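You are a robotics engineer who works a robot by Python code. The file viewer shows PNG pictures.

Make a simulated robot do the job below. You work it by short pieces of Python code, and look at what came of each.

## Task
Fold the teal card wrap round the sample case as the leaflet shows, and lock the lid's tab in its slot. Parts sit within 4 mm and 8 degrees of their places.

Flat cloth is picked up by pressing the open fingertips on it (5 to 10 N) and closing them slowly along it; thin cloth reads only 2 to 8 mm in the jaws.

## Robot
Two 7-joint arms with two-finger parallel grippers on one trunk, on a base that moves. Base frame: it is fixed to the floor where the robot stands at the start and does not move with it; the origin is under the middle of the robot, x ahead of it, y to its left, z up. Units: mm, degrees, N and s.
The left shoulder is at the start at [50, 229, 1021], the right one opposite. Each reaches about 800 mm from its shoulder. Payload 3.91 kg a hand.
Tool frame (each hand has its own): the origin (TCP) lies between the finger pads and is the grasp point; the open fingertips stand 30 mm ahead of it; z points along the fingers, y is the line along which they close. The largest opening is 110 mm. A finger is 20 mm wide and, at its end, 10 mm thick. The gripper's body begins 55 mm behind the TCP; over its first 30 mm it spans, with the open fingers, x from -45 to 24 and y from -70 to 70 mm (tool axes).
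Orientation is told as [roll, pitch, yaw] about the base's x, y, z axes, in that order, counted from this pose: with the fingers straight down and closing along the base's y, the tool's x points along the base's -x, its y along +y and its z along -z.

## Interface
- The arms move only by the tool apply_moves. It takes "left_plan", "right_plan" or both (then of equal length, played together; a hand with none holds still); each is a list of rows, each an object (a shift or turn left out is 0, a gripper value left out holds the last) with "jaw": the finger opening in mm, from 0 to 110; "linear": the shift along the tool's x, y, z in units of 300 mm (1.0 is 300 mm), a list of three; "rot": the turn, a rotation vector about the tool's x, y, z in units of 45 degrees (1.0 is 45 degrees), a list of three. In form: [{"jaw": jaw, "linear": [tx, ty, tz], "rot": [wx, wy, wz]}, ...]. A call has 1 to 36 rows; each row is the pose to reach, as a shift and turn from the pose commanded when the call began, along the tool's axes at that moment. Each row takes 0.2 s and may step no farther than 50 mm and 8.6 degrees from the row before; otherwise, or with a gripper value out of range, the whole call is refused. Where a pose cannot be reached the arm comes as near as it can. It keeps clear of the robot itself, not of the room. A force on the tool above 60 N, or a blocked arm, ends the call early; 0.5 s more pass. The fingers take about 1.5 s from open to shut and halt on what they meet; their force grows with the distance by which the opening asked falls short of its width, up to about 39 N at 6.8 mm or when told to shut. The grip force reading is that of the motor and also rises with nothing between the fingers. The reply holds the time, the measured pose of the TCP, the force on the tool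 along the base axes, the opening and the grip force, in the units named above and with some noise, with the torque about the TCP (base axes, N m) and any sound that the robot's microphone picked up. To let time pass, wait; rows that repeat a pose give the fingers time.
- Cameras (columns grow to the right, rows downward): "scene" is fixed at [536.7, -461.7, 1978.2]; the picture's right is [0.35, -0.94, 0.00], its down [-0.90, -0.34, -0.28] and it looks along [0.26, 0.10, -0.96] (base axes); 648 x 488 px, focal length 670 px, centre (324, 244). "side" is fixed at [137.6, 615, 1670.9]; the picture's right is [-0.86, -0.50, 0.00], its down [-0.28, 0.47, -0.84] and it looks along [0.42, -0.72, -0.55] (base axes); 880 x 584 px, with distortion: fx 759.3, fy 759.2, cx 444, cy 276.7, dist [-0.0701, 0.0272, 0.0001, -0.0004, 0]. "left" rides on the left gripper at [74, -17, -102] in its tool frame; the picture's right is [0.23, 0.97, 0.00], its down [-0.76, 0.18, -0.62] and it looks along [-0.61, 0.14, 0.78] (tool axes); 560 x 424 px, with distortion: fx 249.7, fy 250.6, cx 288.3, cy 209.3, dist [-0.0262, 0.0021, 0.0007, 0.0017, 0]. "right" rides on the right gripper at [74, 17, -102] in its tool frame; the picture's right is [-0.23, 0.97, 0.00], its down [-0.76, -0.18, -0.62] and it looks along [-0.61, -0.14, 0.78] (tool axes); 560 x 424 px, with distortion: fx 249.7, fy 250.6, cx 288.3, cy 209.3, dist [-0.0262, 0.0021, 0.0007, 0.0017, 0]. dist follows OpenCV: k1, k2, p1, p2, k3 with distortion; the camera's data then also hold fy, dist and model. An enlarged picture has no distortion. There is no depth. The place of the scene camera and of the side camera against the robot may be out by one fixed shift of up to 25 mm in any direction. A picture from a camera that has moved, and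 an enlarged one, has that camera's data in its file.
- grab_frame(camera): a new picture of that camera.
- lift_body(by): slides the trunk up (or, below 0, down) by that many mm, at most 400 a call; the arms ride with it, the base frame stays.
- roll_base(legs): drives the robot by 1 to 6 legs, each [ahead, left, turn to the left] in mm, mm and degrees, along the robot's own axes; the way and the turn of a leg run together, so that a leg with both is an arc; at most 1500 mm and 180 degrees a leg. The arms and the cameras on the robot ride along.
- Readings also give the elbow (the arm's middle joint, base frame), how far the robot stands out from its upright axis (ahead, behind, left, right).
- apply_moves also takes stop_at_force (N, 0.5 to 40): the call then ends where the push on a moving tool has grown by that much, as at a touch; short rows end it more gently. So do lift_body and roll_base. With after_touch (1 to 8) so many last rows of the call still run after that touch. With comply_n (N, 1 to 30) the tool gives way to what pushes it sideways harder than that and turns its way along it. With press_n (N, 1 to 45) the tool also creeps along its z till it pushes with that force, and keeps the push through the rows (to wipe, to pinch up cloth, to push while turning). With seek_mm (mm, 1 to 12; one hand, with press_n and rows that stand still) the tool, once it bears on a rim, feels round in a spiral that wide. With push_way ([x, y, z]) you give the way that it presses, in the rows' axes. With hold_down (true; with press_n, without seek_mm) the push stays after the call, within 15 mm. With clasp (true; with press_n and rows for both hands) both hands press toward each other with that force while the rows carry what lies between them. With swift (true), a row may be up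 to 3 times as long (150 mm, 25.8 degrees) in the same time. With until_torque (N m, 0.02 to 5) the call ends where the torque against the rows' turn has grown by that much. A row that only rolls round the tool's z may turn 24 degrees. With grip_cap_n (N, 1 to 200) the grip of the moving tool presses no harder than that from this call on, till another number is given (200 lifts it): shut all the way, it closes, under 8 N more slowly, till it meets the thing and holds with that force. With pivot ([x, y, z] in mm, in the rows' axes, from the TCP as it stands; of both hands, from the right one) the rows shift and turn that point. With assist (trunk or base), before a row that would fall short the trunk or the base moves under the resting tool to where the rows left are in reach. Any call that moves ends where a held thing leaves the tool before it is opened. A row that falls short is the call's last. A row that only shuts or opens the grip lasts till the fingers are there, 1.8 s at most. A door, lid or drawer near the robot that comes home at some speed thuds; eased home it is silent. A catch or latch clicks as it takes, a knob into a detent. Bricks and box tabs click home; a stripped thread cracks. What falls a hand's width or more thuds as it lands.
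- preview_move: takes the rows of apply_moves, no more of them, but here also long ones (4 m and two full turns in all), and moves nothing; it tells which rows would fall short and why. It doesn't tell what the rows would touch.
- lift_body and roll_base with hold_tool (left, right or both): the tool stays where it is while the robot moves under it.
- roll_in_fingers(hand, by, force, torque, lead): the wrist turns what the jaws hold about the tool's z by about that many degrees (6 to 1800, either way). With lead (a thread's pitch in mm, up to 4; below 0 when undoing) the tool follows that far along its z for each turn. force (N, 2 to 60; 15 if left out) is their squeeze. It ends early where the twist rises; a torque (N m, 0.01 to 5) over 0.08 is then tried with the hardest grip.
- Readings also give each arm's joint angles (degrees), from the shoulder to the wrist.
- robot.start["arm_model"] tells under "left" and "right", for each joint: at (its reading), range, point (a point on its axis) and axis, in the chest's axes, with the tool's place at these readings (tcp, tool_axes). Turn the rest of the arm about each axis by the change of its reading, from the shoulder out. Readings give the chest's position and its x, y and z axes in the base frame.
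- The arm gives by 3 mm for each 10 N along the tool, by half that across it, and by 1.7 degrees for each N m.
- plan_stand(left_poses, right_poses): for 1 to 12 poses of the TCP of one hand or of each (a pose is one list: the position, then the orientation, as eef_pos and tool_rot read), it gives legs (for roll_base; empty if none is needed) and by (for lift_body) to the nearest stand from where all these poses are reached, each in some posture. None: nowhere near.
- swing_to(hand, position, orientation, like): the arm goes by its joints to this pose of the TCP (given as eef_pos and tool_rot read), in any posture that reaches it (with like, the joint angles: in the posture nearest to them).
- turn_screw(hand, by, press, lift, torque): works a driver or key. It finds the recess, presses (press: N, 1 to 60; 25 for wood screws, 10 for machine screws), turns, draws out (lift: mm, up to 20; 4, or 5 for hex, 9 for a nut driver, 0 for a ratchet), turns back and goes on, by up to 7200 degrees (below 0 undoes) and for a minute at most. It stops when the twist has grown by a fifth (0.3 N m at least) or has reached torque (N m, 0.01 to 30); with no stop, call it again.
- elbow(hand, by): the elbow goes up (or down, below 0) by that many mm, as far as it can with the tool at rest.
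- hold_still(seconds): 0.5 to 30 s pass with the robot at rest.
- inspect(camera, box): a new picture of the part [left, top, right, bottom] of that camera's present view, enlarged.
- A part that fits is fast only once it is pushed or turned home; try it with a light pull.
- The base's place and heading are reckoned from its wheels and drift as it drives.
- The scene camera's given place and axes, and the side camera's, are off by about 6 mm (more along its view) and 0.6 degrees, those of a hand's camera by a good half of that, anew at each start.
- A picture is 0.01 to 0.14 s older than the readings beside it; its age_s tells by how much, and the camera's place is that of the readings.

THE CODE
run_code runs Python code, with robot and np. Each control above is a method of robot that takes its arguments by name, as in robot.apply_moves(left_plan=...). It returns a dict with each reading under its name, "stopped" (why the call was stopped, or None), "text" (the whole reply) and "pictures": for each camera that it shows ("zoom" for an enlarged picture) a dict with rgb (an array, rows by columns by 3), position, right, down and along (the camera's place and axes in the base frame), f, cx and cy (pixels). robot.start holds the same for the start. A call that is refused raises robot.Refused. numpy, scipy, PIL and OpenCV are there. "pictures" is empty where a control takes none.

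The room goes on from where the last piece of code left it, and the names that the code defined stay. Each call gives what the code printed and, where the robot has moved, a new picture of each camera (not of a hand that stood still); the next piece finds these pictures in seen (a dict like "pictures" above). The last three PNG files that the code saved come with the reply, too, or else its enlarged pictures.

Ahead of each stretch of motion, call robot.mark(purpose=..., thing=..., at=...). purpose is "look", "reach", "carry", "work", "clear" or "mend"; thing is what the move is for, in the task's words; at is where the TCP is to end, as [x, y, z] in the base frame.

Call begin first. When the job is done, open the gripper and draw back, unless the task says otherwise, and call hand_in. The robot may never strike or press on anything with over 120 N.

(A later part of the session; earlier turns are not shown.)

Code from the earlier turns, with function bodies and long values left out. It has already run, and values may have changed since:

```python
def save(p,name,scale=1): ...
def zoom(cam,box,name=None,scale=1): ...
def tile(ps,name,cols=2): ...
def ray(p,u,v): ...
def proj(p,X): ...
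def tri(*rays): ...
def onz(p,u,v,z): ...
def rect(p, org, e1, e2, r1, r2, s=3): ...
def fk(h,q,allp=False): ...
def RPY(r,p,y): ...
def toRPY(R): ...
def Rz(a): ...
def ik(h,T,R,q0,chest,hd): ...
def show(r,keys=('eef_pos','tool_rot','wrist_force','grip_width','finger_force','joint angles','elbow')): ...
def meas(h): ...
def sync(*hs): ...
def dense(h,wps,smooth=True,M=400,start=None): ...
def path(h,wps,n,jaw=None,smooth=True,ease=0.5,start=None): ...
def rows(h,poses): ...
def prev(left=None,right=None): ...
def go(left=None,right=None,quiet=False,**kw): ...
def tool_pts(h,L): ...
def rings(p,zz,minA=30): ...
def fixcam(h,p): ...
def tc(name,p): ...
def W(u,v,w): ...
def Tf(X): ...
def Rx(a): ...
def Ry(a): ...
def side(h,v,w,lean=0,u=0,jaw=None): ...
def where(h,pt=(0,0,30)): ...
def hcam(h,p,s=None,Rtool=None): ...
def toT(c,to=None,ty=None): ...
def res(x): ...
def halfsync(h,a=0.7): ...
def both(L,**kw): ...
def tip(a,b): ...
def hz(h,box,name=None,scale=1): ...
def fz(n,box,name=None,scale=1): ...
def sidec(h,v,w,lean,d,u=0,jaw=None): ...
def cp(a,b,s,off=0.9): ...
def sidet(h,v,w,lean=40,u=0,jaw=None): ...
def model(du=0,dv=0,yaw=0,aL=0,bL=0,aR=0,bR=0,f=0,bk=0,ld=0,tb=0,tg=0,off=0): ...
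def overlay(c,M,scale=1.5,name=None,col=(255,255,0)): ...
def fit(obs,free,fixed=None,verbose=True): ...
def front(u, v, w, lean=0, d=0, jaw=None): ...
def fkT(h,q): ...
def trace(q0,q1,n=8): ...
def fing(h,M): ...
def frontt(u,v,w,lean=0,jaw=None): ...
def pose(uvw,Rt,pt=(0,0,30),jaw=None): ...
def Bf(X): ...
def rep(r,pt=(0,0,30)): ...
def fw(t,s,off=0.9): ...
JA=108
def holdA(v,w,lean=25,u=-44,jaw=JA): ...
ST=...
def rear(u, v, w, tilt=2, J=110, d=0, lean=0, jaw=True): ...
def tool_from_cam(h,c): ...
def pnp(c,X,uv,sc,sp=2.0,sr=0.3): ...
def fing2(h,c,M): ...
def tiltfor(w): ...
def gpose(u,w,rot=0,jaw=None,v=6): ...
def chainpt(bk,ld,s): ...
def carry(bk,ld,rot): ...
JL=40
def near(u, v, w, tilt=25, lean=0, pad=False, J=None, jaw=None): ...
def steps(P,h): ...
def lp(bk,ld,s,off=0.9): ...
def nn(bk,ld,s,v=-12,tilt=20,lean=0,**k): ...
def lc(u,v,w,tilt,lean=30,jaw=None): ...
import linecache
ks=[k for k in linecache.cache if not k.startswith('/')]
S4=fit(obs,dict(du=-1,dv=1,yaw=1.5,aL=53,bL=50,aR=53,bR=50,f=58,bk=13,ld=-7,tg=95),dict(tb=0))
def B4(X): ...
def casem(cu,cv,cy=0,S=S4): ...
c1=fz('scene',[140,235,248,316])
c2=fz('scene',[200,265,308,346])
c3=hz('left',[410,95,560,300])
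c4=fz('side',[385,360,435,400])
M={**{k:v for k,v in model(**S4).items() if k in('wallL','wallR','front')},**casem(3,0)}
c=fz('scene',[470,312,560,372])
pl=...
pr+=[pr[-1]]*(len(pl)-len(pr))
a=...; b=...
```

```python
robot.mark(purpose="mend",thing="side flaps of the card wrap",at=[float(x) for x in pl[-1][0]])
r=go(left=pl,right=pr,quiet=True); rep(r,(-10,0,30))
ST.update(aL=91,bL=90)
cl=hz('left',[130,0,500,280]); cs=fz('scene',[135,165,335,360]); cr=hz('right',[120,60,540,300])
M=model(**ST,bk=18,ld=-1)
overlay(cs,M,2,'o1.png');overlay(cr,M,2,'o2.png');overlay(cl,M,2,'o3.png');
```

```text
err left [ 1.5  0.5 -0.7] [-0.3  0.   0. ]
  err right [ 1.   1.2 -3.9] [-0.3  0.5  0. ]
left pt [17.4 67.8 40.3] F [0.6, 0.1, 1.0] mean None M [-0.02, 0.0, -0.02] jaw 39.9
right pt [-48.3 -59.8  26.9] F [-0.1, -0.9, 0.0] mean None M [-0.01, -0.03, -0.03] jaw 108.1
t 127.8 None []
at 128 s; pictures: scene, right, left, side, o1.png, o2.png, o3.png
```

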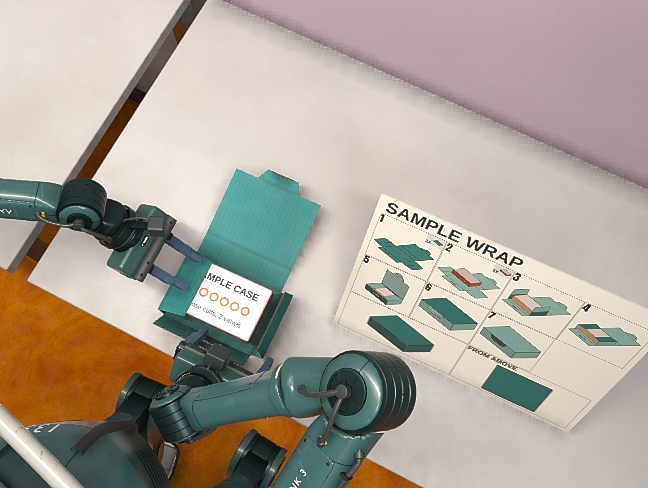

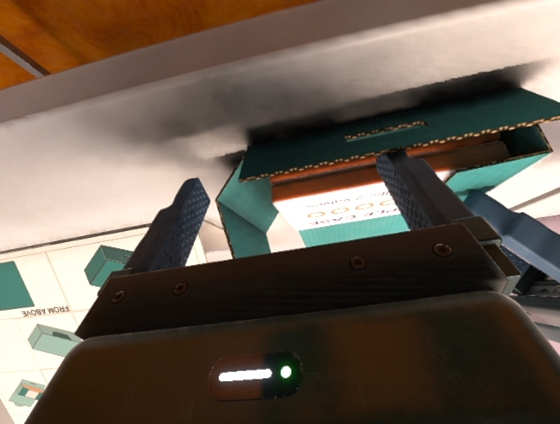

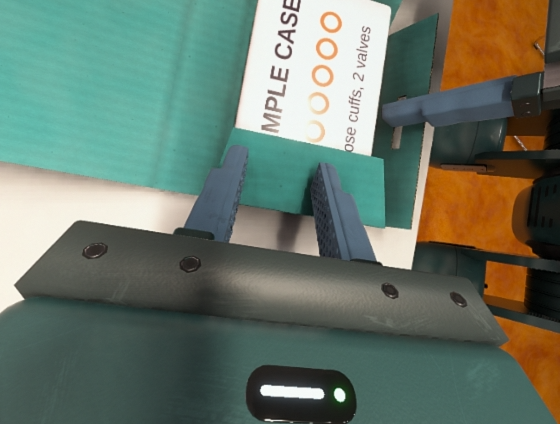

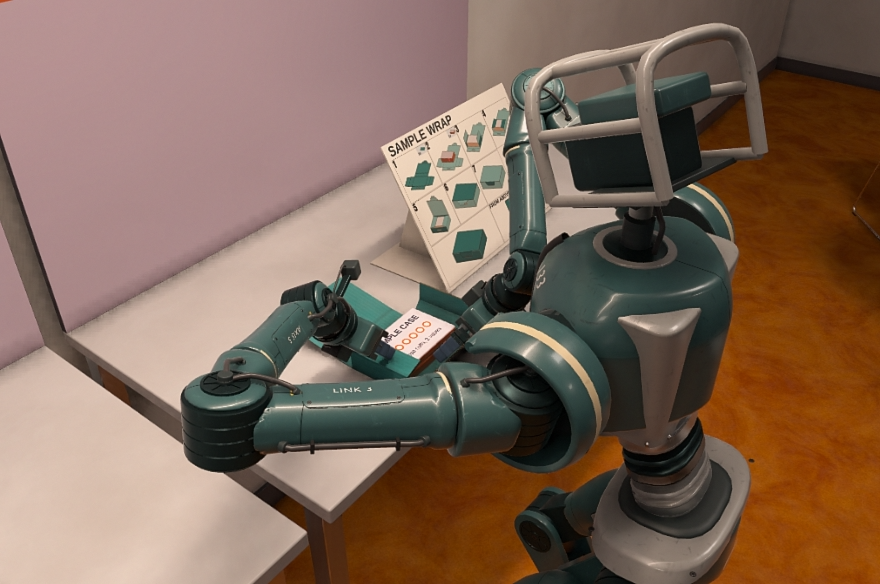

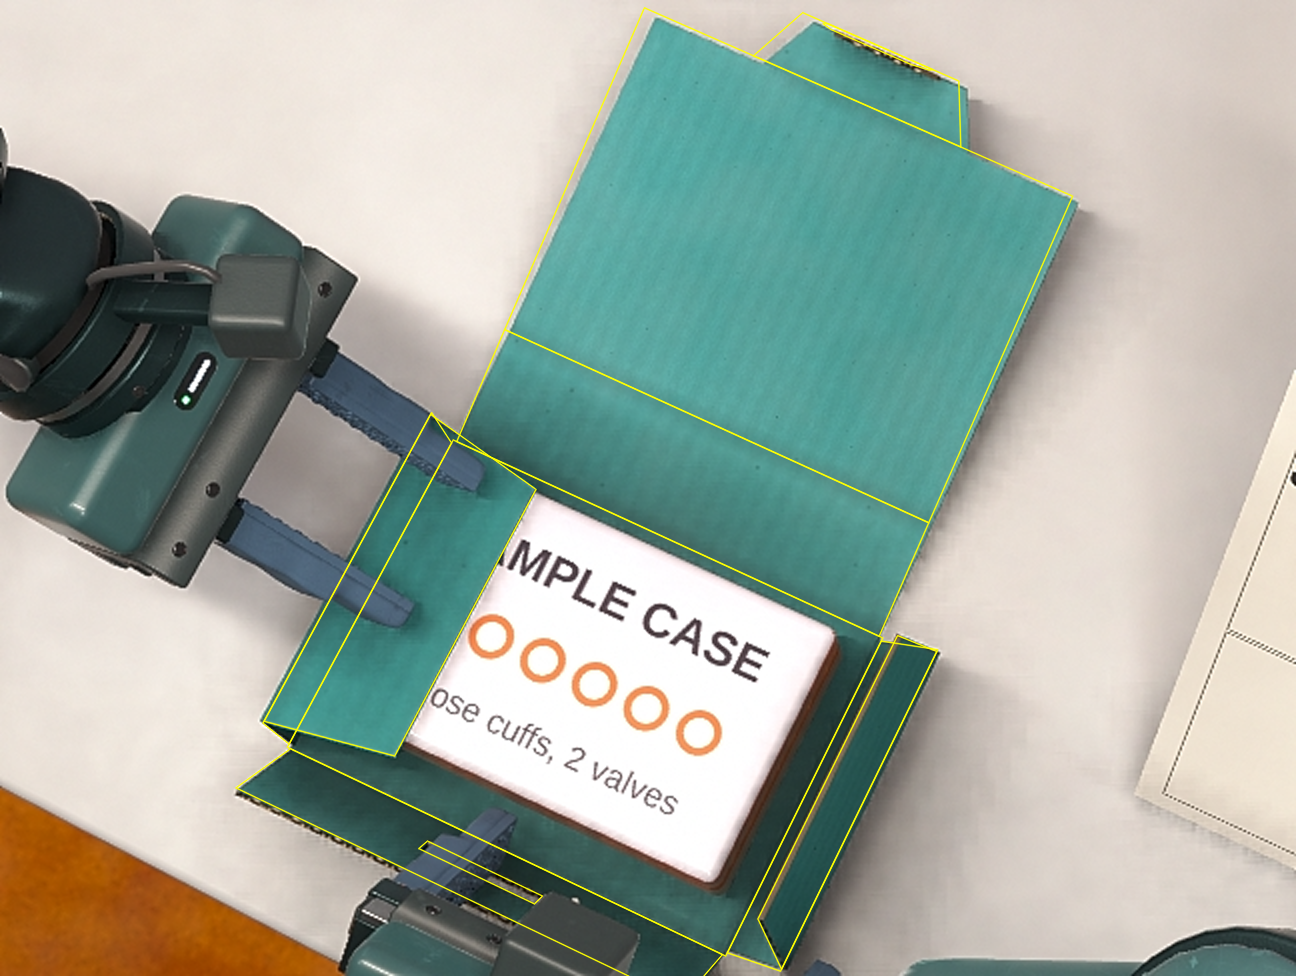

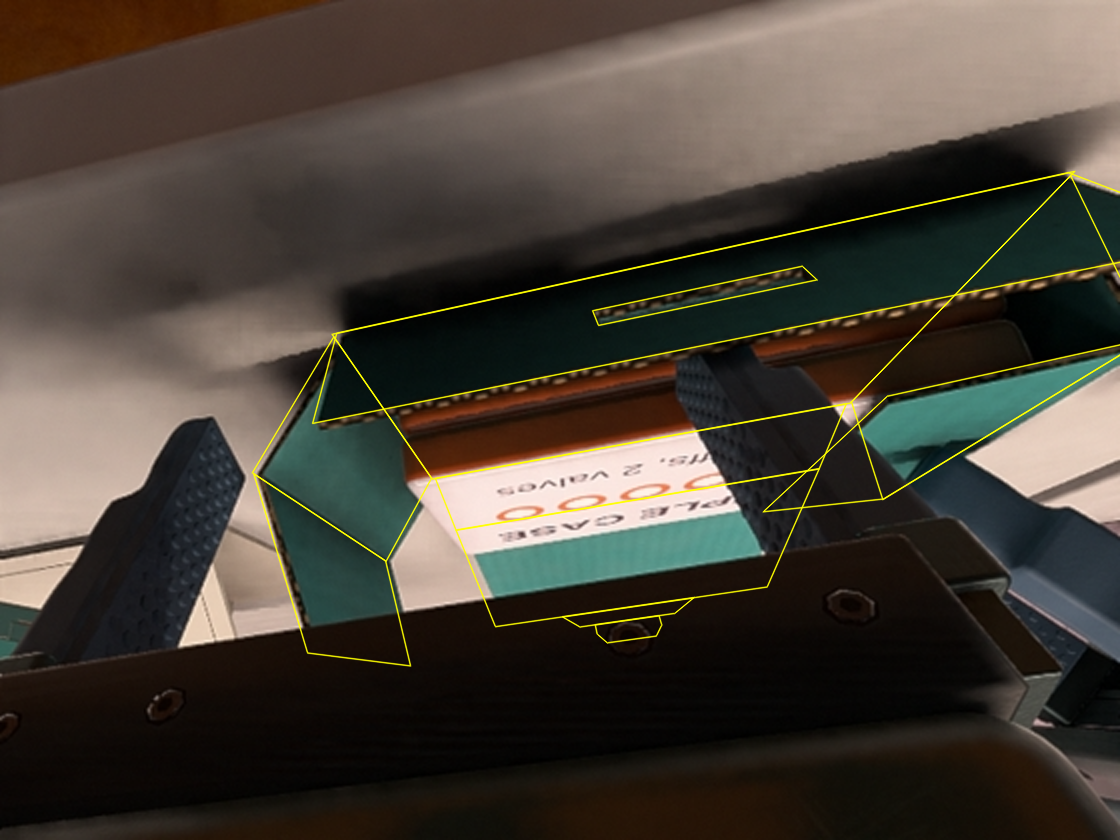

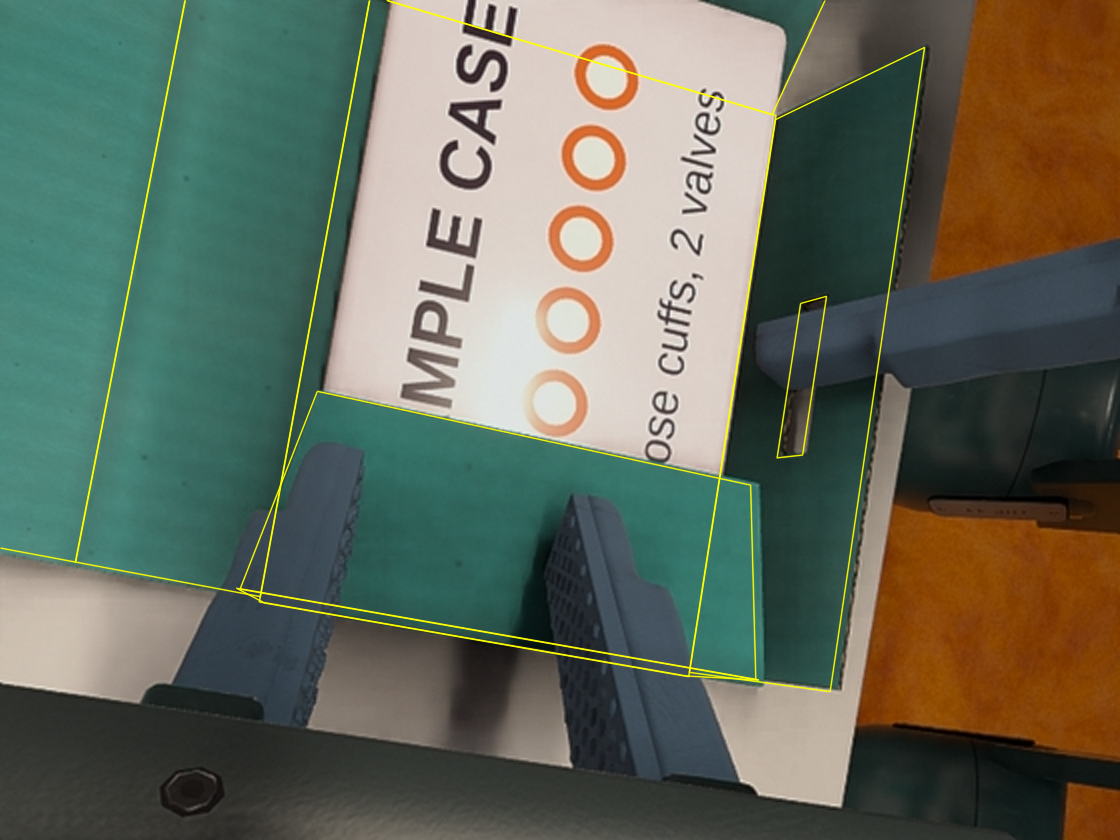

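```python
halfsync('right',0.9)
c1=fz('scene',[170,255,290,345]); g0=rings(c1,36.8); g0=np.array([Bf([x,y,0]) for x,y,_ in g0]); print(g0[:,:2].T)
pr=[front(u,-59.5,27.5,35) for u in (-45.5,-43.2,-41.5,-40.4)]
robot.mark(purpose="mend",thing="sample case",at=[float(x) for x in pr[-1][0]])
r=go(right=pr,quiet=True); rep(r,(-10,0,30))
c1=fz('scene',[170,255,290,345]); g1=rings(c1,36.8); g1=np.array([Bf([x,y,0]) for x,y,_ in g1]); print(g1[:,:2].T)
cs=fz('scene',[135,165,335,360]); cd=fz('side',[270,250,480,410]); M=model(**ST,bk=14,ld=-1)
overlay(cs,{**M,'c':casem(6,0,S=ST)['top']},2,'o1.png'); overlay(cd,M,1.4,'o2.png');
```

```text
[[ -0.8  -0.7  -0.7  -0.6  -0.5]
 [ 29.    9.9  -9.2 -28.3 -47.6]]
  err right [-1.6  1.4  1.4] [ 0.1 -0.3  0.1]
left pt [17.4 67.9 40.3] F [0.3, -0.3, 1.2] mean None M [0.0, -0.02, 0.01] jaw 39.9
right pt [-42.  -58.1  29. ] F [-1.2, 0.3, 0.6] mean None M [0.04, 0.04, 0.03] jaw 108.1
t 129.0 None []
[[  0.5   0.6   0.7   0.7   0.9]
 [ 29.   10.   -9.1 -28.3 -47.6]]
at 129 s; pictures: scene, right, side, o1.png, o2.png
```

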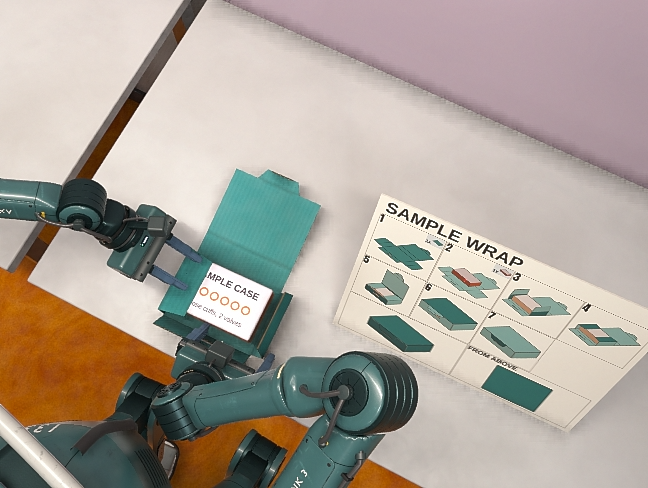

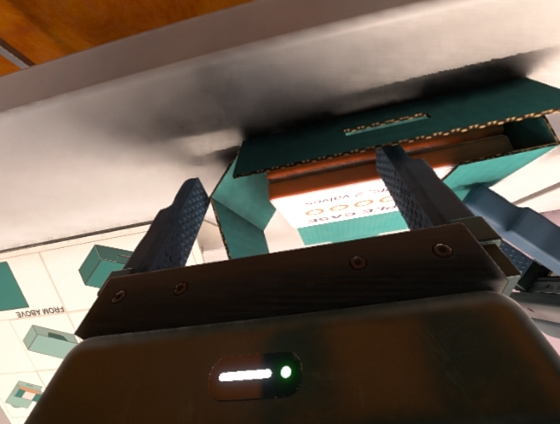

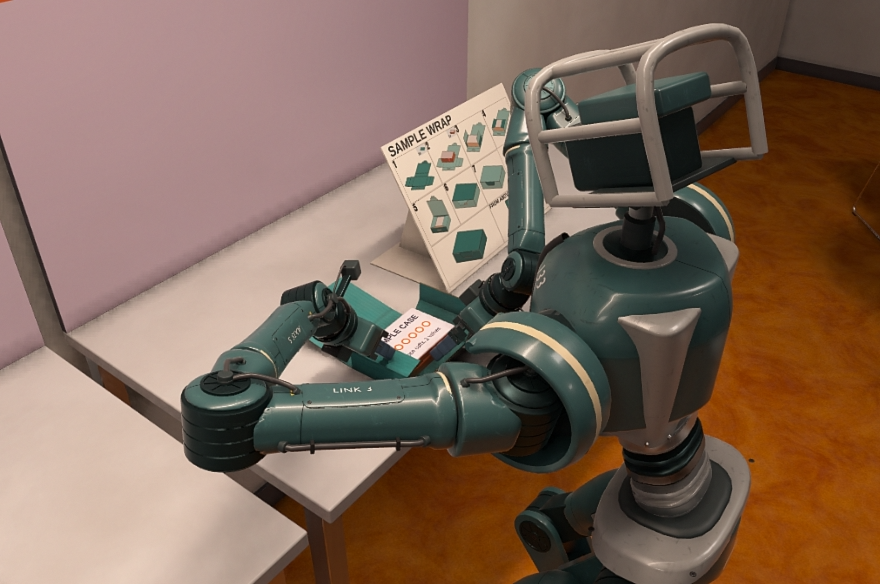

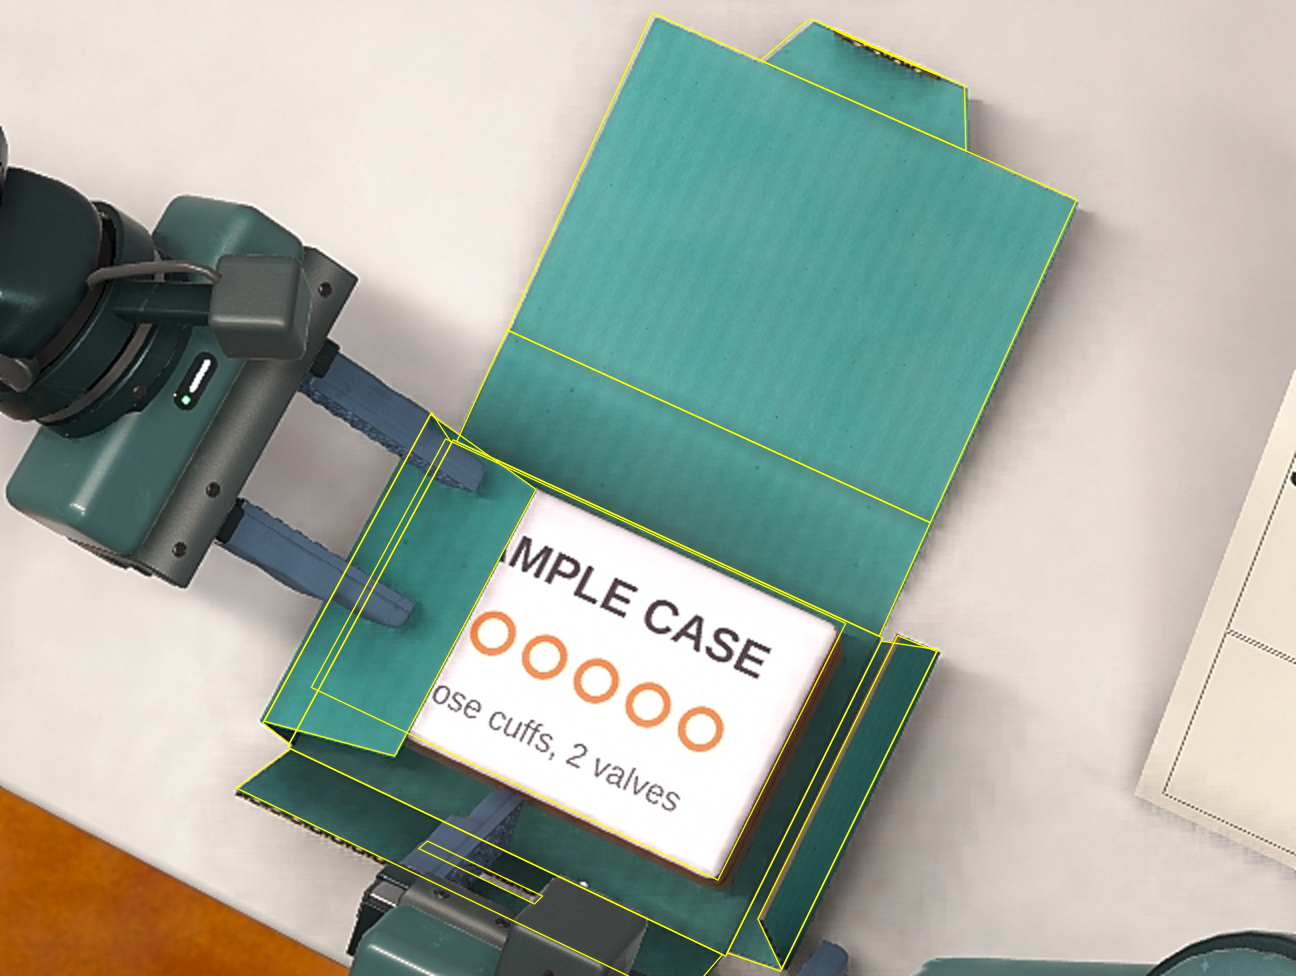

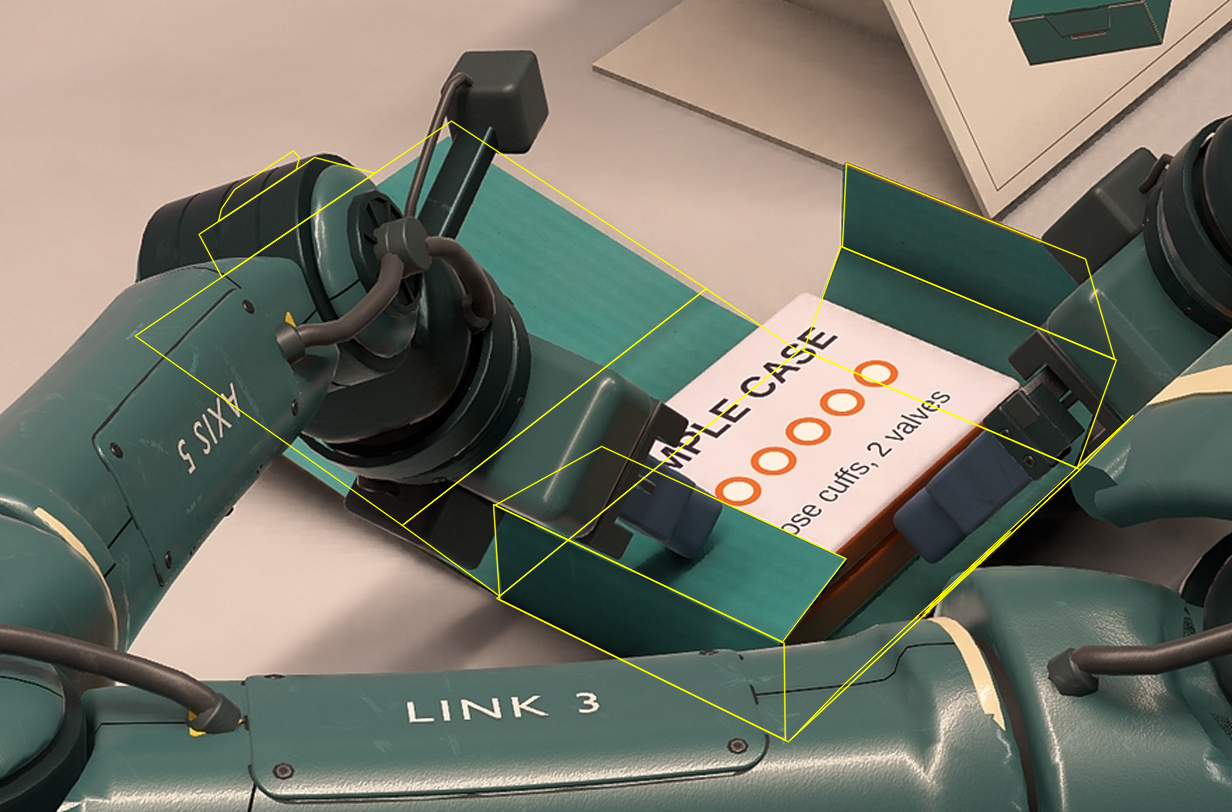

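```python
halfsync('right',0.5)
pr=[front(-39.2,-58.8,28.2,35),front(-39.2,-58.8,28.3,35),front(-45,-60,35,35),holdA(114,42,35,-60),holdA(113,57,35,-50),holdA(110,60,36,-41)]
fo=[(56,46),(61,49),(69,53),(78,58),(85,65),(89,74),(89.5,83),(89.5,90.5)]
pr+=[holdA(cp(a,b,27.5)[0],cp(a,b,27.5)[1]+0.5,37+k*1.3,-41) for k,(a,b) in enumerate(fo)]
vA=cp(89.5,90.5,27.5)[0]; pr+=[holdA(vA,38.5,46,-41),holdA(vA,36.3,46,-41)]
r=prev(right=pr)
if 'short' not in r['text']:
    robot.mark(purpose="mend",thing="side flaps of the card wrap",at=[float(x) for x in pr[-1][0]])
    r=go(right=pr,quiet=True); rep(r,(10,0,30))
    c1=fz('scene',[170,255,290,345]); g1=rings(c1,36.8); g1=np.array([Bf([x,y,0]) for x,y,_ in g1]); print(g1[:,:2].T)
    ST.update(aR=90,bR=93,bL=92)
    cs=fz('scene',[135,165,335,360]); cd=fz('side',[270,250,480,410]); cr=hz('right',[100,20,460,260]); M=model(**ST,bk=13,ld=-2)
    overlay(cs,{**M,'c':casem(6,0,S=ST)['top']},2,'o1.png'); overlay(cd,M,1.4,'o2.png'); overlay(cr,M,2,'o3.png')
```

```text
preview: every row is in reach
  err right [-0.9 -0.7  3.2] [-0.   0.  -0.2]
left pt [17.4 52.6 53.1] F [0.5, -0.4, 1.3] mean None M [-0.02, -0.04, 0.01] jaw 39.9
right pt [-41.9  -2.7  39.5] F [-0.2, 0.0, 8.0] mean None M [-0.25, -0.1, 0.03] jaw 108.1
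t 132.4 None []
[[ 2.6  2.7  2.8]
 [29.1 10.  -9.2]]
at 132 s; pictures: scene, right, side, o1.png, o2.png, o3.png
```

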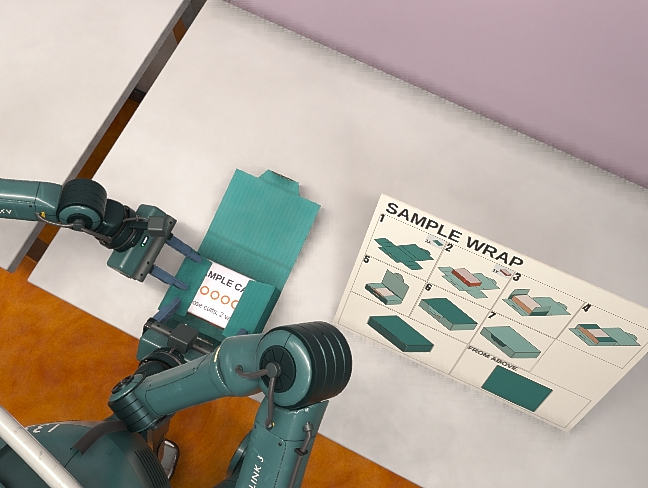

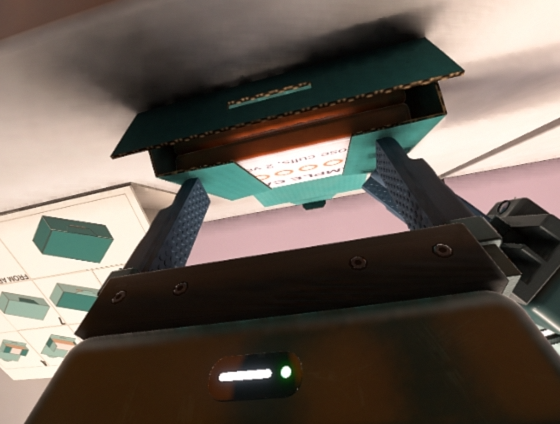

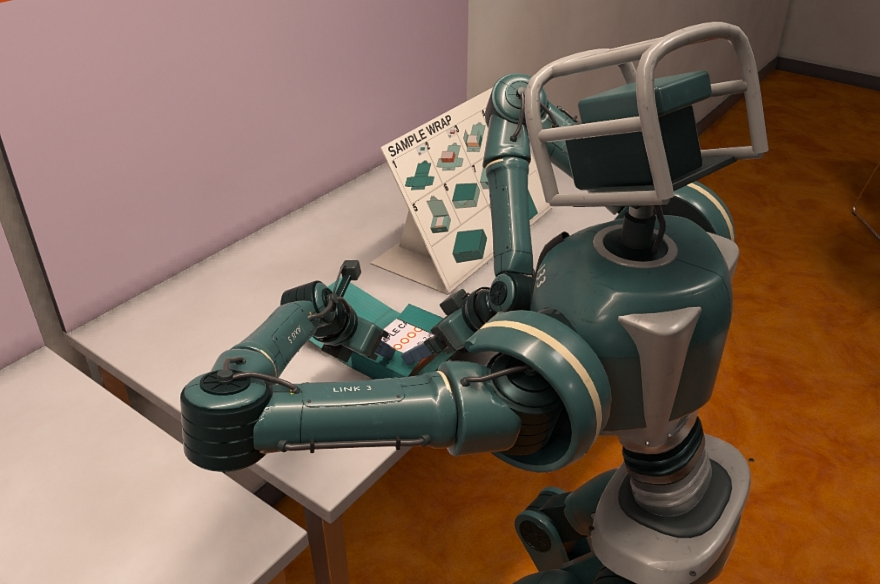

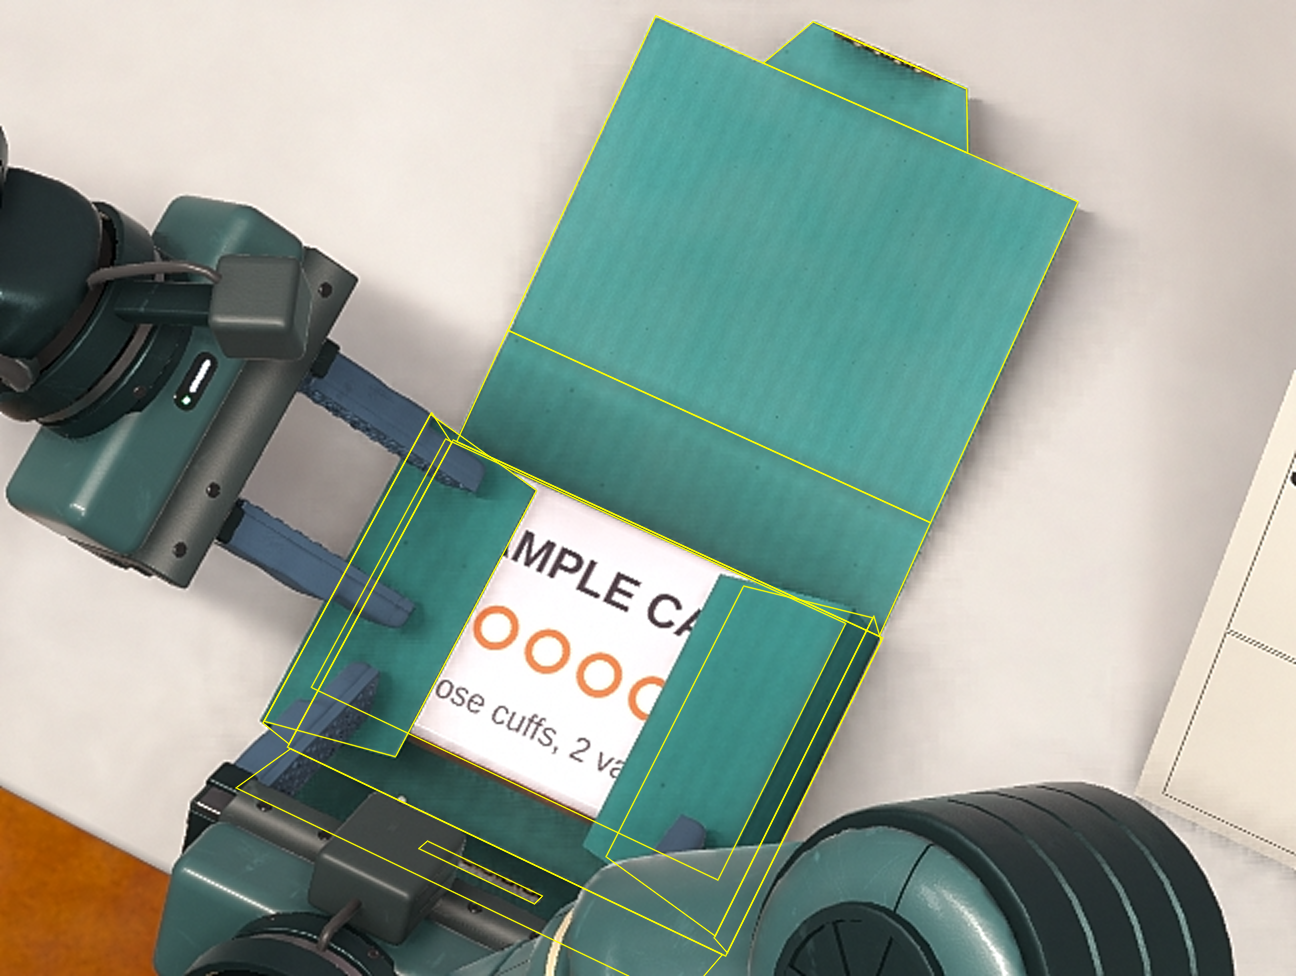

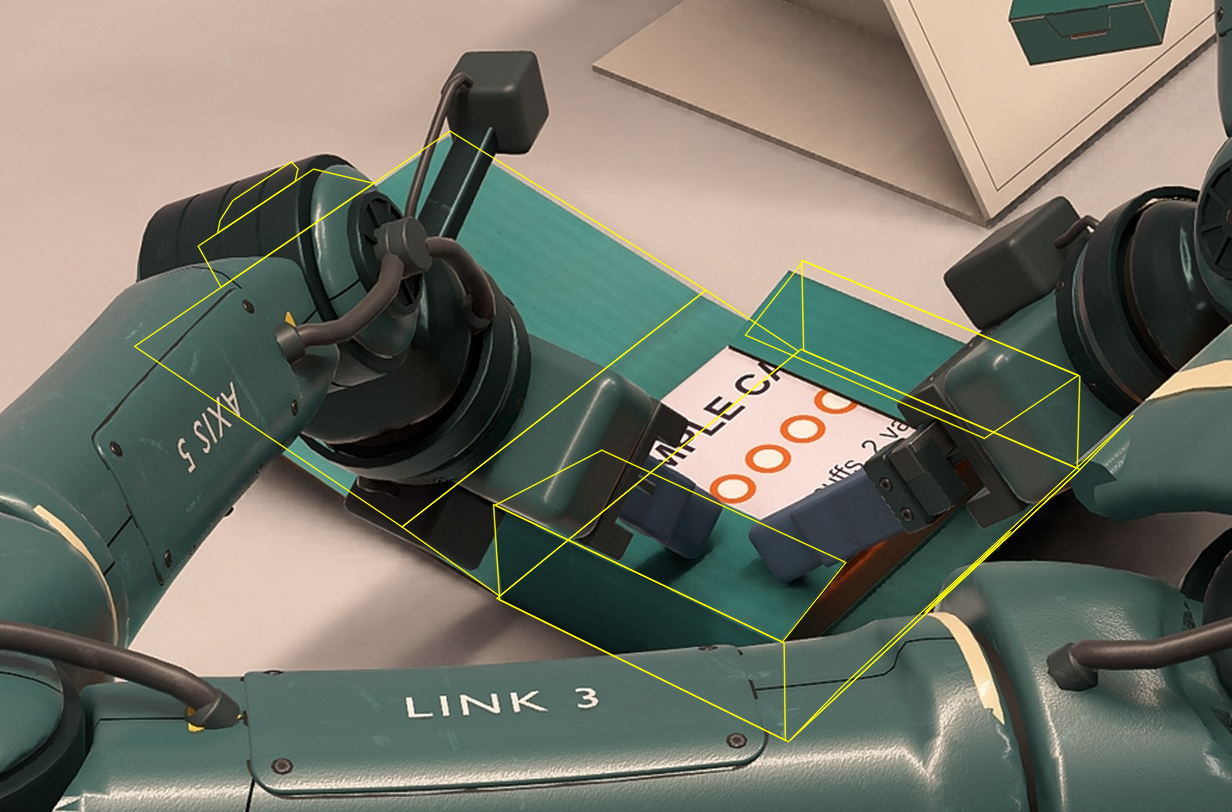

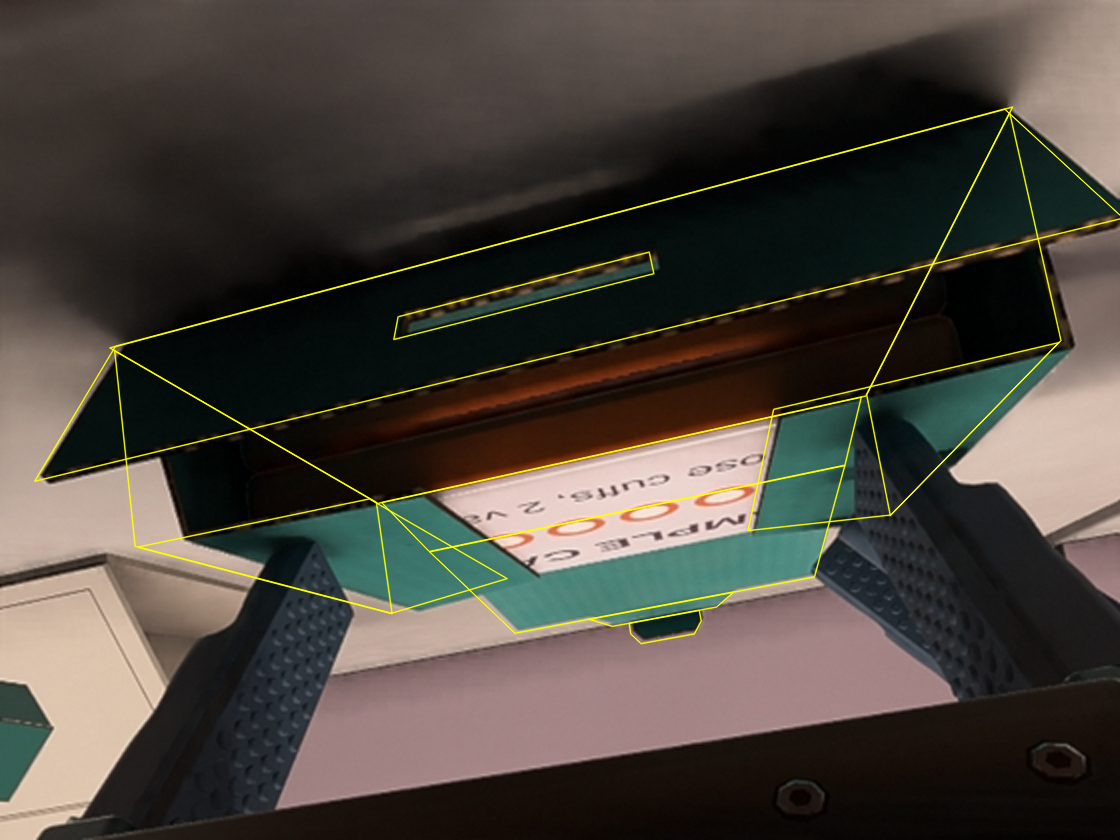

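```python
def holdB(v,w,roll,lean=46,u=-41): return pose((u,-v,w),Rx(roll)@Ry(-lean)@RPY(0,0,0),(10,-JA/2,30),None)
pr=[holdB(vA+0.5,37.6,1.6),holdB(vA+3.5,38.0,2),holdB(vA+7,38.2,2),holdB(vA+8.6,38,1),holdB(vA+8.8,37,-0.4),holdB(vA+8.8,36,-1.2)]
robot.mark(purpose="mend",thing="right side wall of the card wrap",at=[float(x) for x in pr[-1][0]])
r=go(right=pr,quiet=True); rep(r,(10,0,30))
c1=fz('scene',[170,255,290,345]); g1=rings(c1,36.8); g1=np.array([Bf([x,y,0]) for x,y,_ in g1]); print(g1[:,:2].T)
cs=fz('scene',[135,165,335,360]); cd=fz('side',[270,250,480,410]); cr=hz('right',[100,20,500,280]); M=model(**ST,bk=12.5,ld=-2)
overlay(cs,M,2,'o1.png'); overlay(cd,M,1.4,'o2.png'); overlay(cr,M,2,'o3.png');
```

```text
err right [-1.4 -0.2  4. ] [ 0.5 -0.4 -0.1]
left pt [17.2 52.6 53. ] F [1.6, -0.4, 1.9] mean None M [-0.01, -0.03, 0.05] jaw 39.9
right pt [-42.2 -10.8  39. ] F [-0.8, -1.8, 12.3] mean None M [0.17, -0.2, -0.02] jaw 108.3
t 134.0 None []
[[  2.5   2.6   2.8   2.9]
 [ 29.    9.9  -9.2 -28.3]]
at 134 s; pictures: scene, right, side, o1.png, o2.png, o3.png
```

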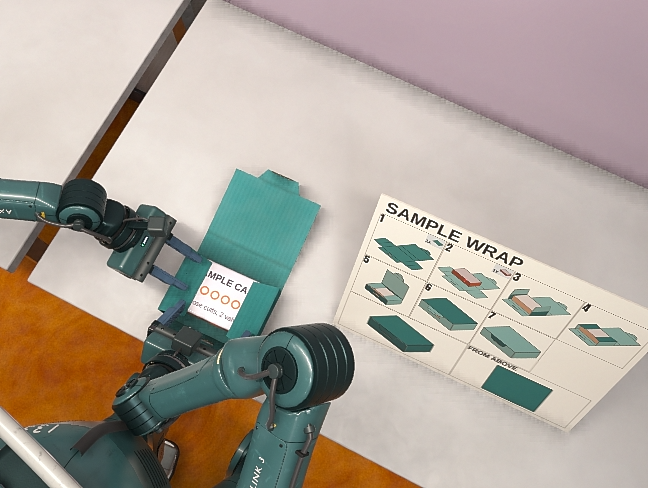

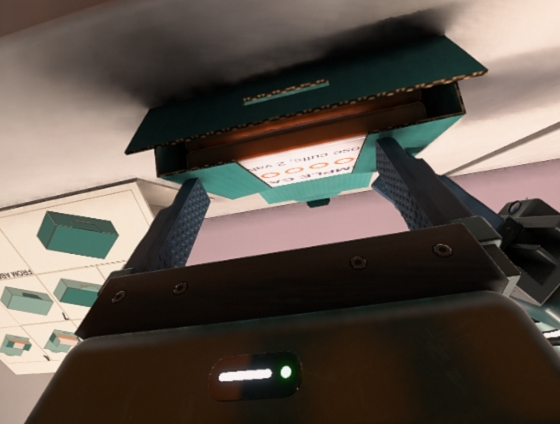

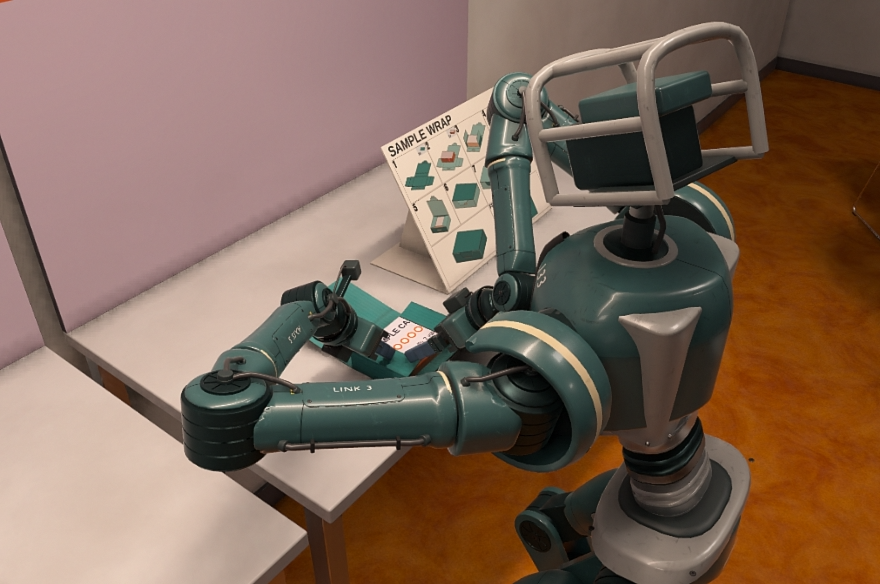

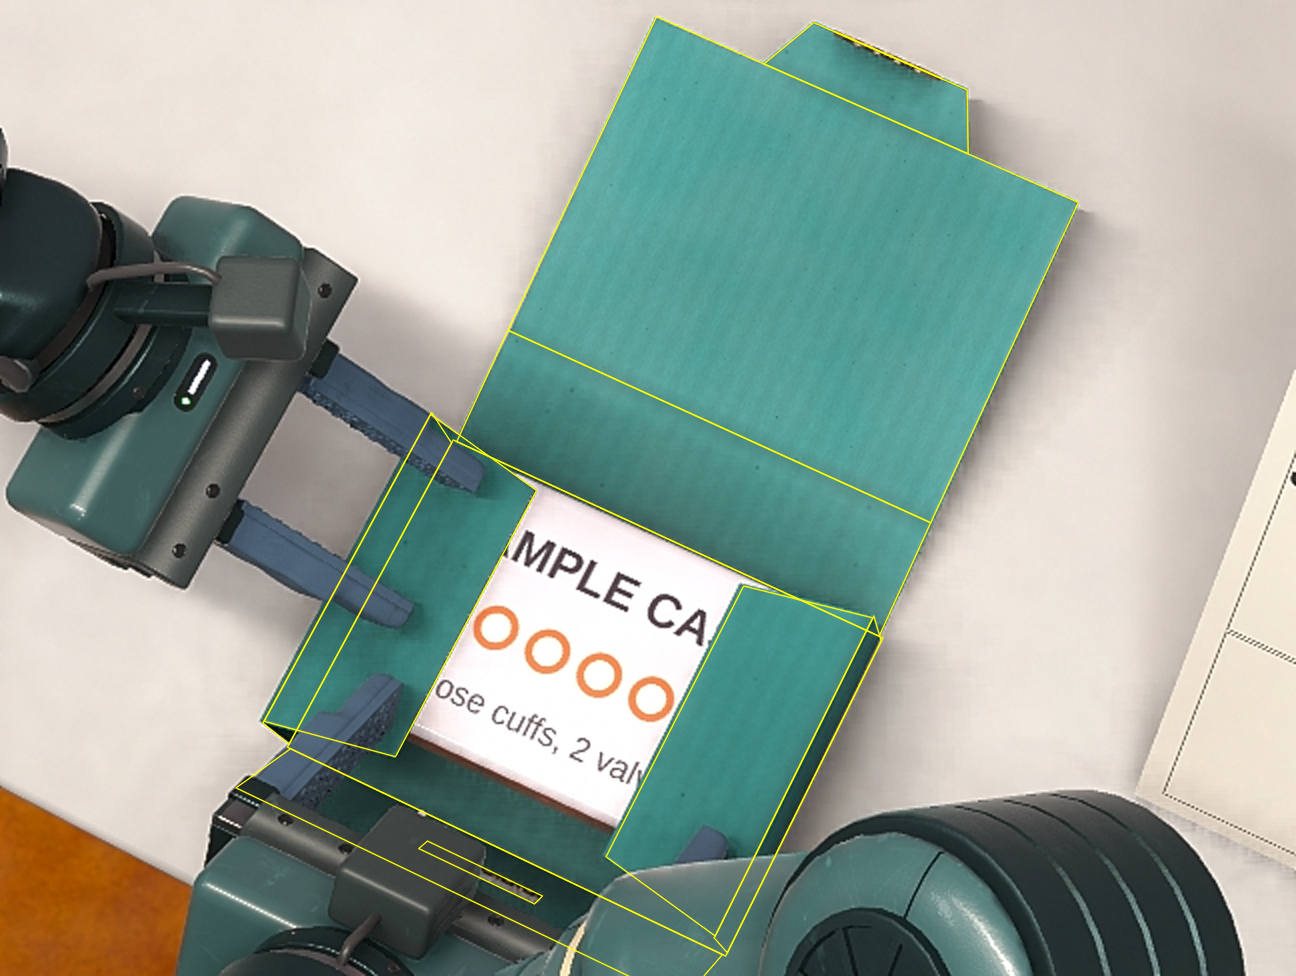

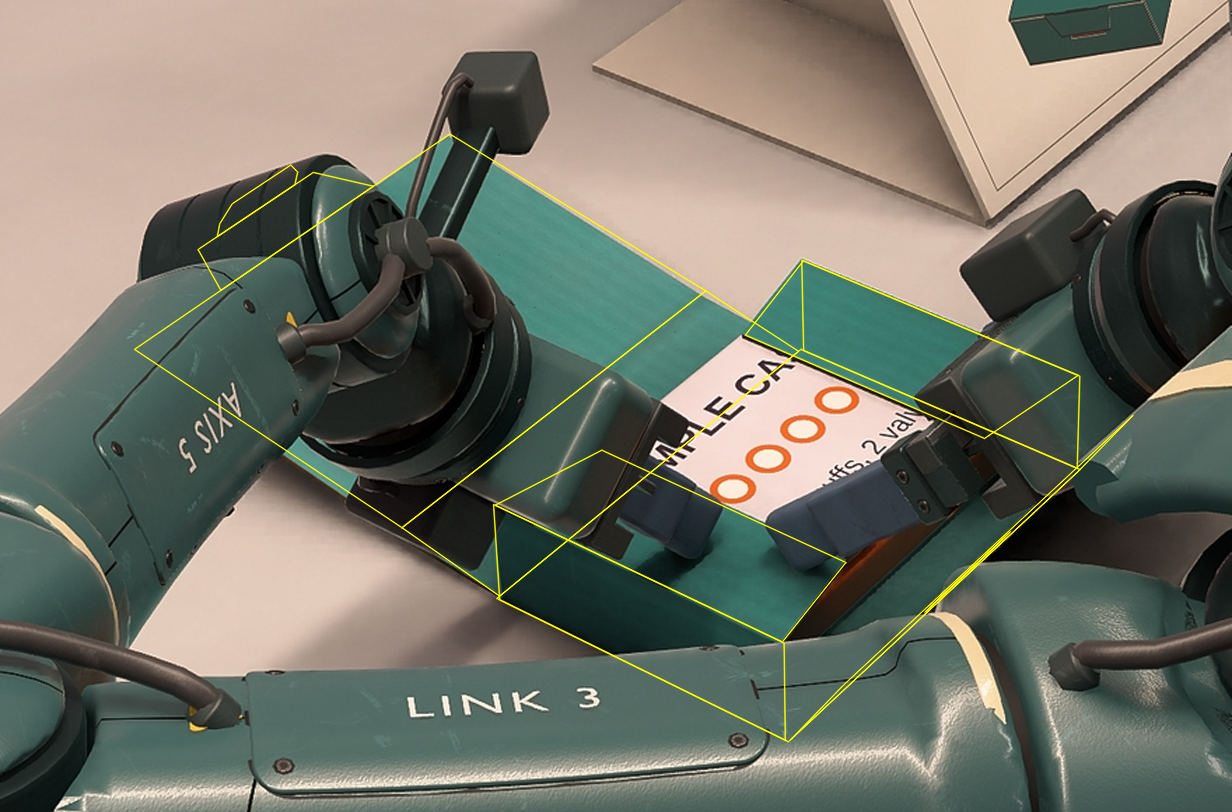

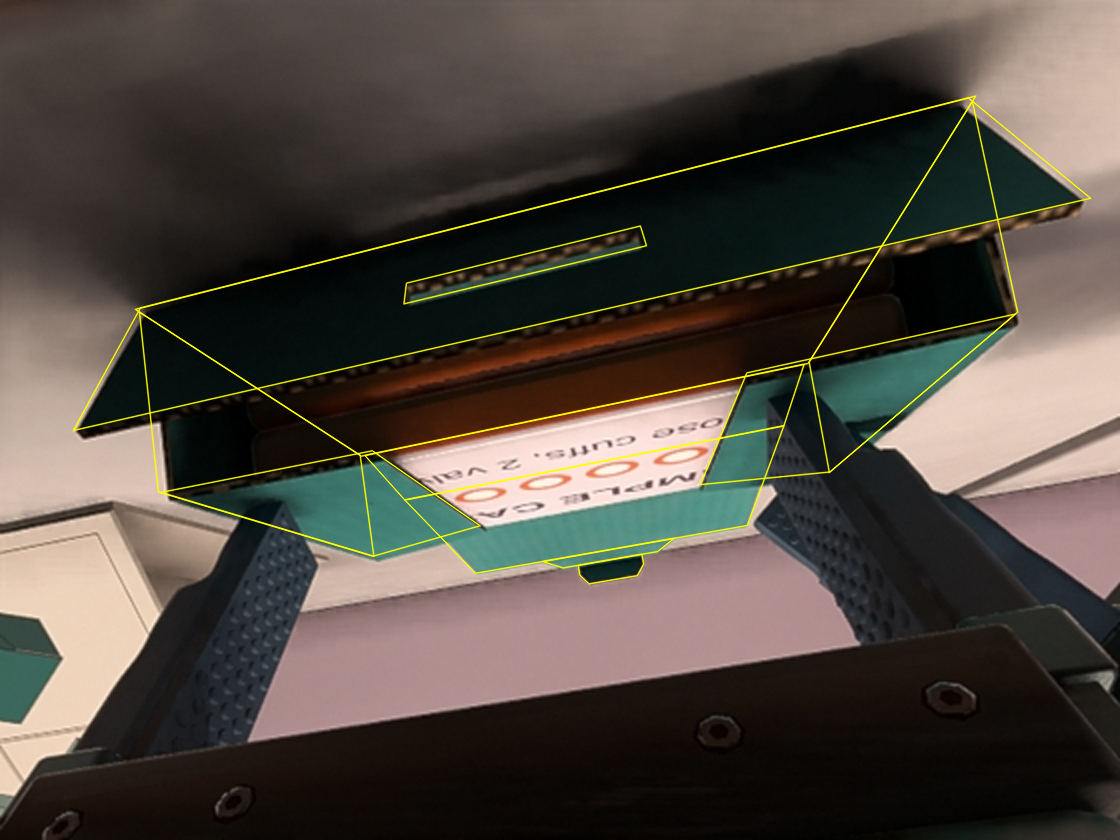

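```python
ST.update(aR=92,bR=91.5,aL=91,bL=92.5)
def un(u,v,w,tilt,lean,d=9.8): return pose((u,v,w),Ry(tilt)@Rx(-lean)@RPY(0,0,90),(10,JL/2+10,30-d),None)
print(Bf(where('left',(10,30,20.2))))
halfsync('left',0.4)
pl=path('left',[un(0,70,80,0,42),un(100,108,70,0,49),un(190,112,38,0,54.5),un(205,98,27.3,0,55),un(205.3,82.5,26.8,0,55)],12,ease=0.7)
def ul(bk,ld,s,tilt,lean=55,v=81.6):
    u,w=lp(bk,ld,s); return un(u,v,w,tilt,lean)
pl2=[ul(*a) for a in ((13,2,106,0),(16,9,106,2),(23,12,105,5),(32,14,104,8),(42,16,103,12),(51,18,101,16),(60,20,98,20))]+[un(80,80.5,124,25,51),un(70,79,112,28,46)]
for a in pl+pl2: print(np.round(Bf(Tf(a[0]+a[1]@np.array([10,30,30])))),np.round(Bf(Tf(a[0]+a[1]@np.array([-10,30,30])))),np.round(Bf(Tf(a[0]+a[1]@np.array([-45,-70,-55])))))
r=prev(left=pl+pl2)
if 'short' not in r['text']:
    robot.mark(purpose="reach",thing="lid of the card wrap",at=[float(x) for x in pl[-1][0]])
    r=go(left=pl,quiet=True); rep(r,(10,30,30))
    cs=fz('scene',[190,125,290,200]); cl=hz('left',[230,60,450,240]); cr=hz('right',[330,150,430,225]); M=model(**ST,bk=12.5,ld=-2)
    tile([overlay(cs,M,1.3),overlay(cl,M,1.5),overlay(cr,M,1.5)],'o3.png')
```

```text
[-12.8  58.9  60.5]
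[-9. 57. 63.] [-9. 72. 50.] [ 91. 154.  92.]
[ 0. 64. 73.] [ 0. 78. 59.] [100. 161.  99.]
[16. 73. 73.] [16. 87. 59.] [116. 171.  97.]
[40. 84. 71.] [40. 98. 57.] [140. 183.  92.]
[70. 95. 68.] [ 70. 109.  53.] [170. 195.  85.]
[101. 101.  63.] [101. 114.  48.] [201. 201.  78.]
[131. 102.  56.] [131. 115.  41.] [231. 203.  67.]
[160. 104.  46.] [160. 116.  30.] [260. 205.  54.]
[183. 104.  36.] [183. 116.  20.] [283. 205.  41.]
[200.  99.  25.] [200. 110.   9.] [300. 200.  29.]
[205.  85.  21.] [205.  97.   5.] [305. 186.  25.]
[205.  74.  21.] [205.  86.   5.] [305. 176.  25.]
[204.  74.  31.] [204.  85.  15.] [304. 175.  35.]
[197.  74.  51.] [196.  85.  35.] [297. 175.  51.]
[185.  74.  71.] [183.  85.  55.] [285. 175.  66.]
[168.  74.  92.] [165.  85.  76.] [267. 175.  82.]
[145.  74. 111.] [142.  85.  95.] [244. 175.  93.]
[122.  74. 122.] [117.  85. 107.] [219. 175.  98.]
[ 97.  74. 129.] [ 91.  85. 113.] [192. 175.  98.]
[ 77.  73. 118.] [ 71.  85. 104.] [173. 174.  86.]
[ 67.  72. 106.] [60. 86. 93.] [164. 171.  76.]
preview: every row is in reach
  err left [ 1.1 -0.1 -0.7] [ 0.1 -0.2 -0.2]
left pt [206.3  74.6  20.4] F [-0.3, 0.1, 0.3] mean None M [0.03, 0.01, 0.0] jaw 39.9
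right pt [-42.2  19.8  38.8] F [-0.9, 0.5, 11.1] mean None M [0.08, -0.18, -0.01] jaw 108.4
t 137.0 None []
at 137 s; pictures: scene, left, side, o3.png
```

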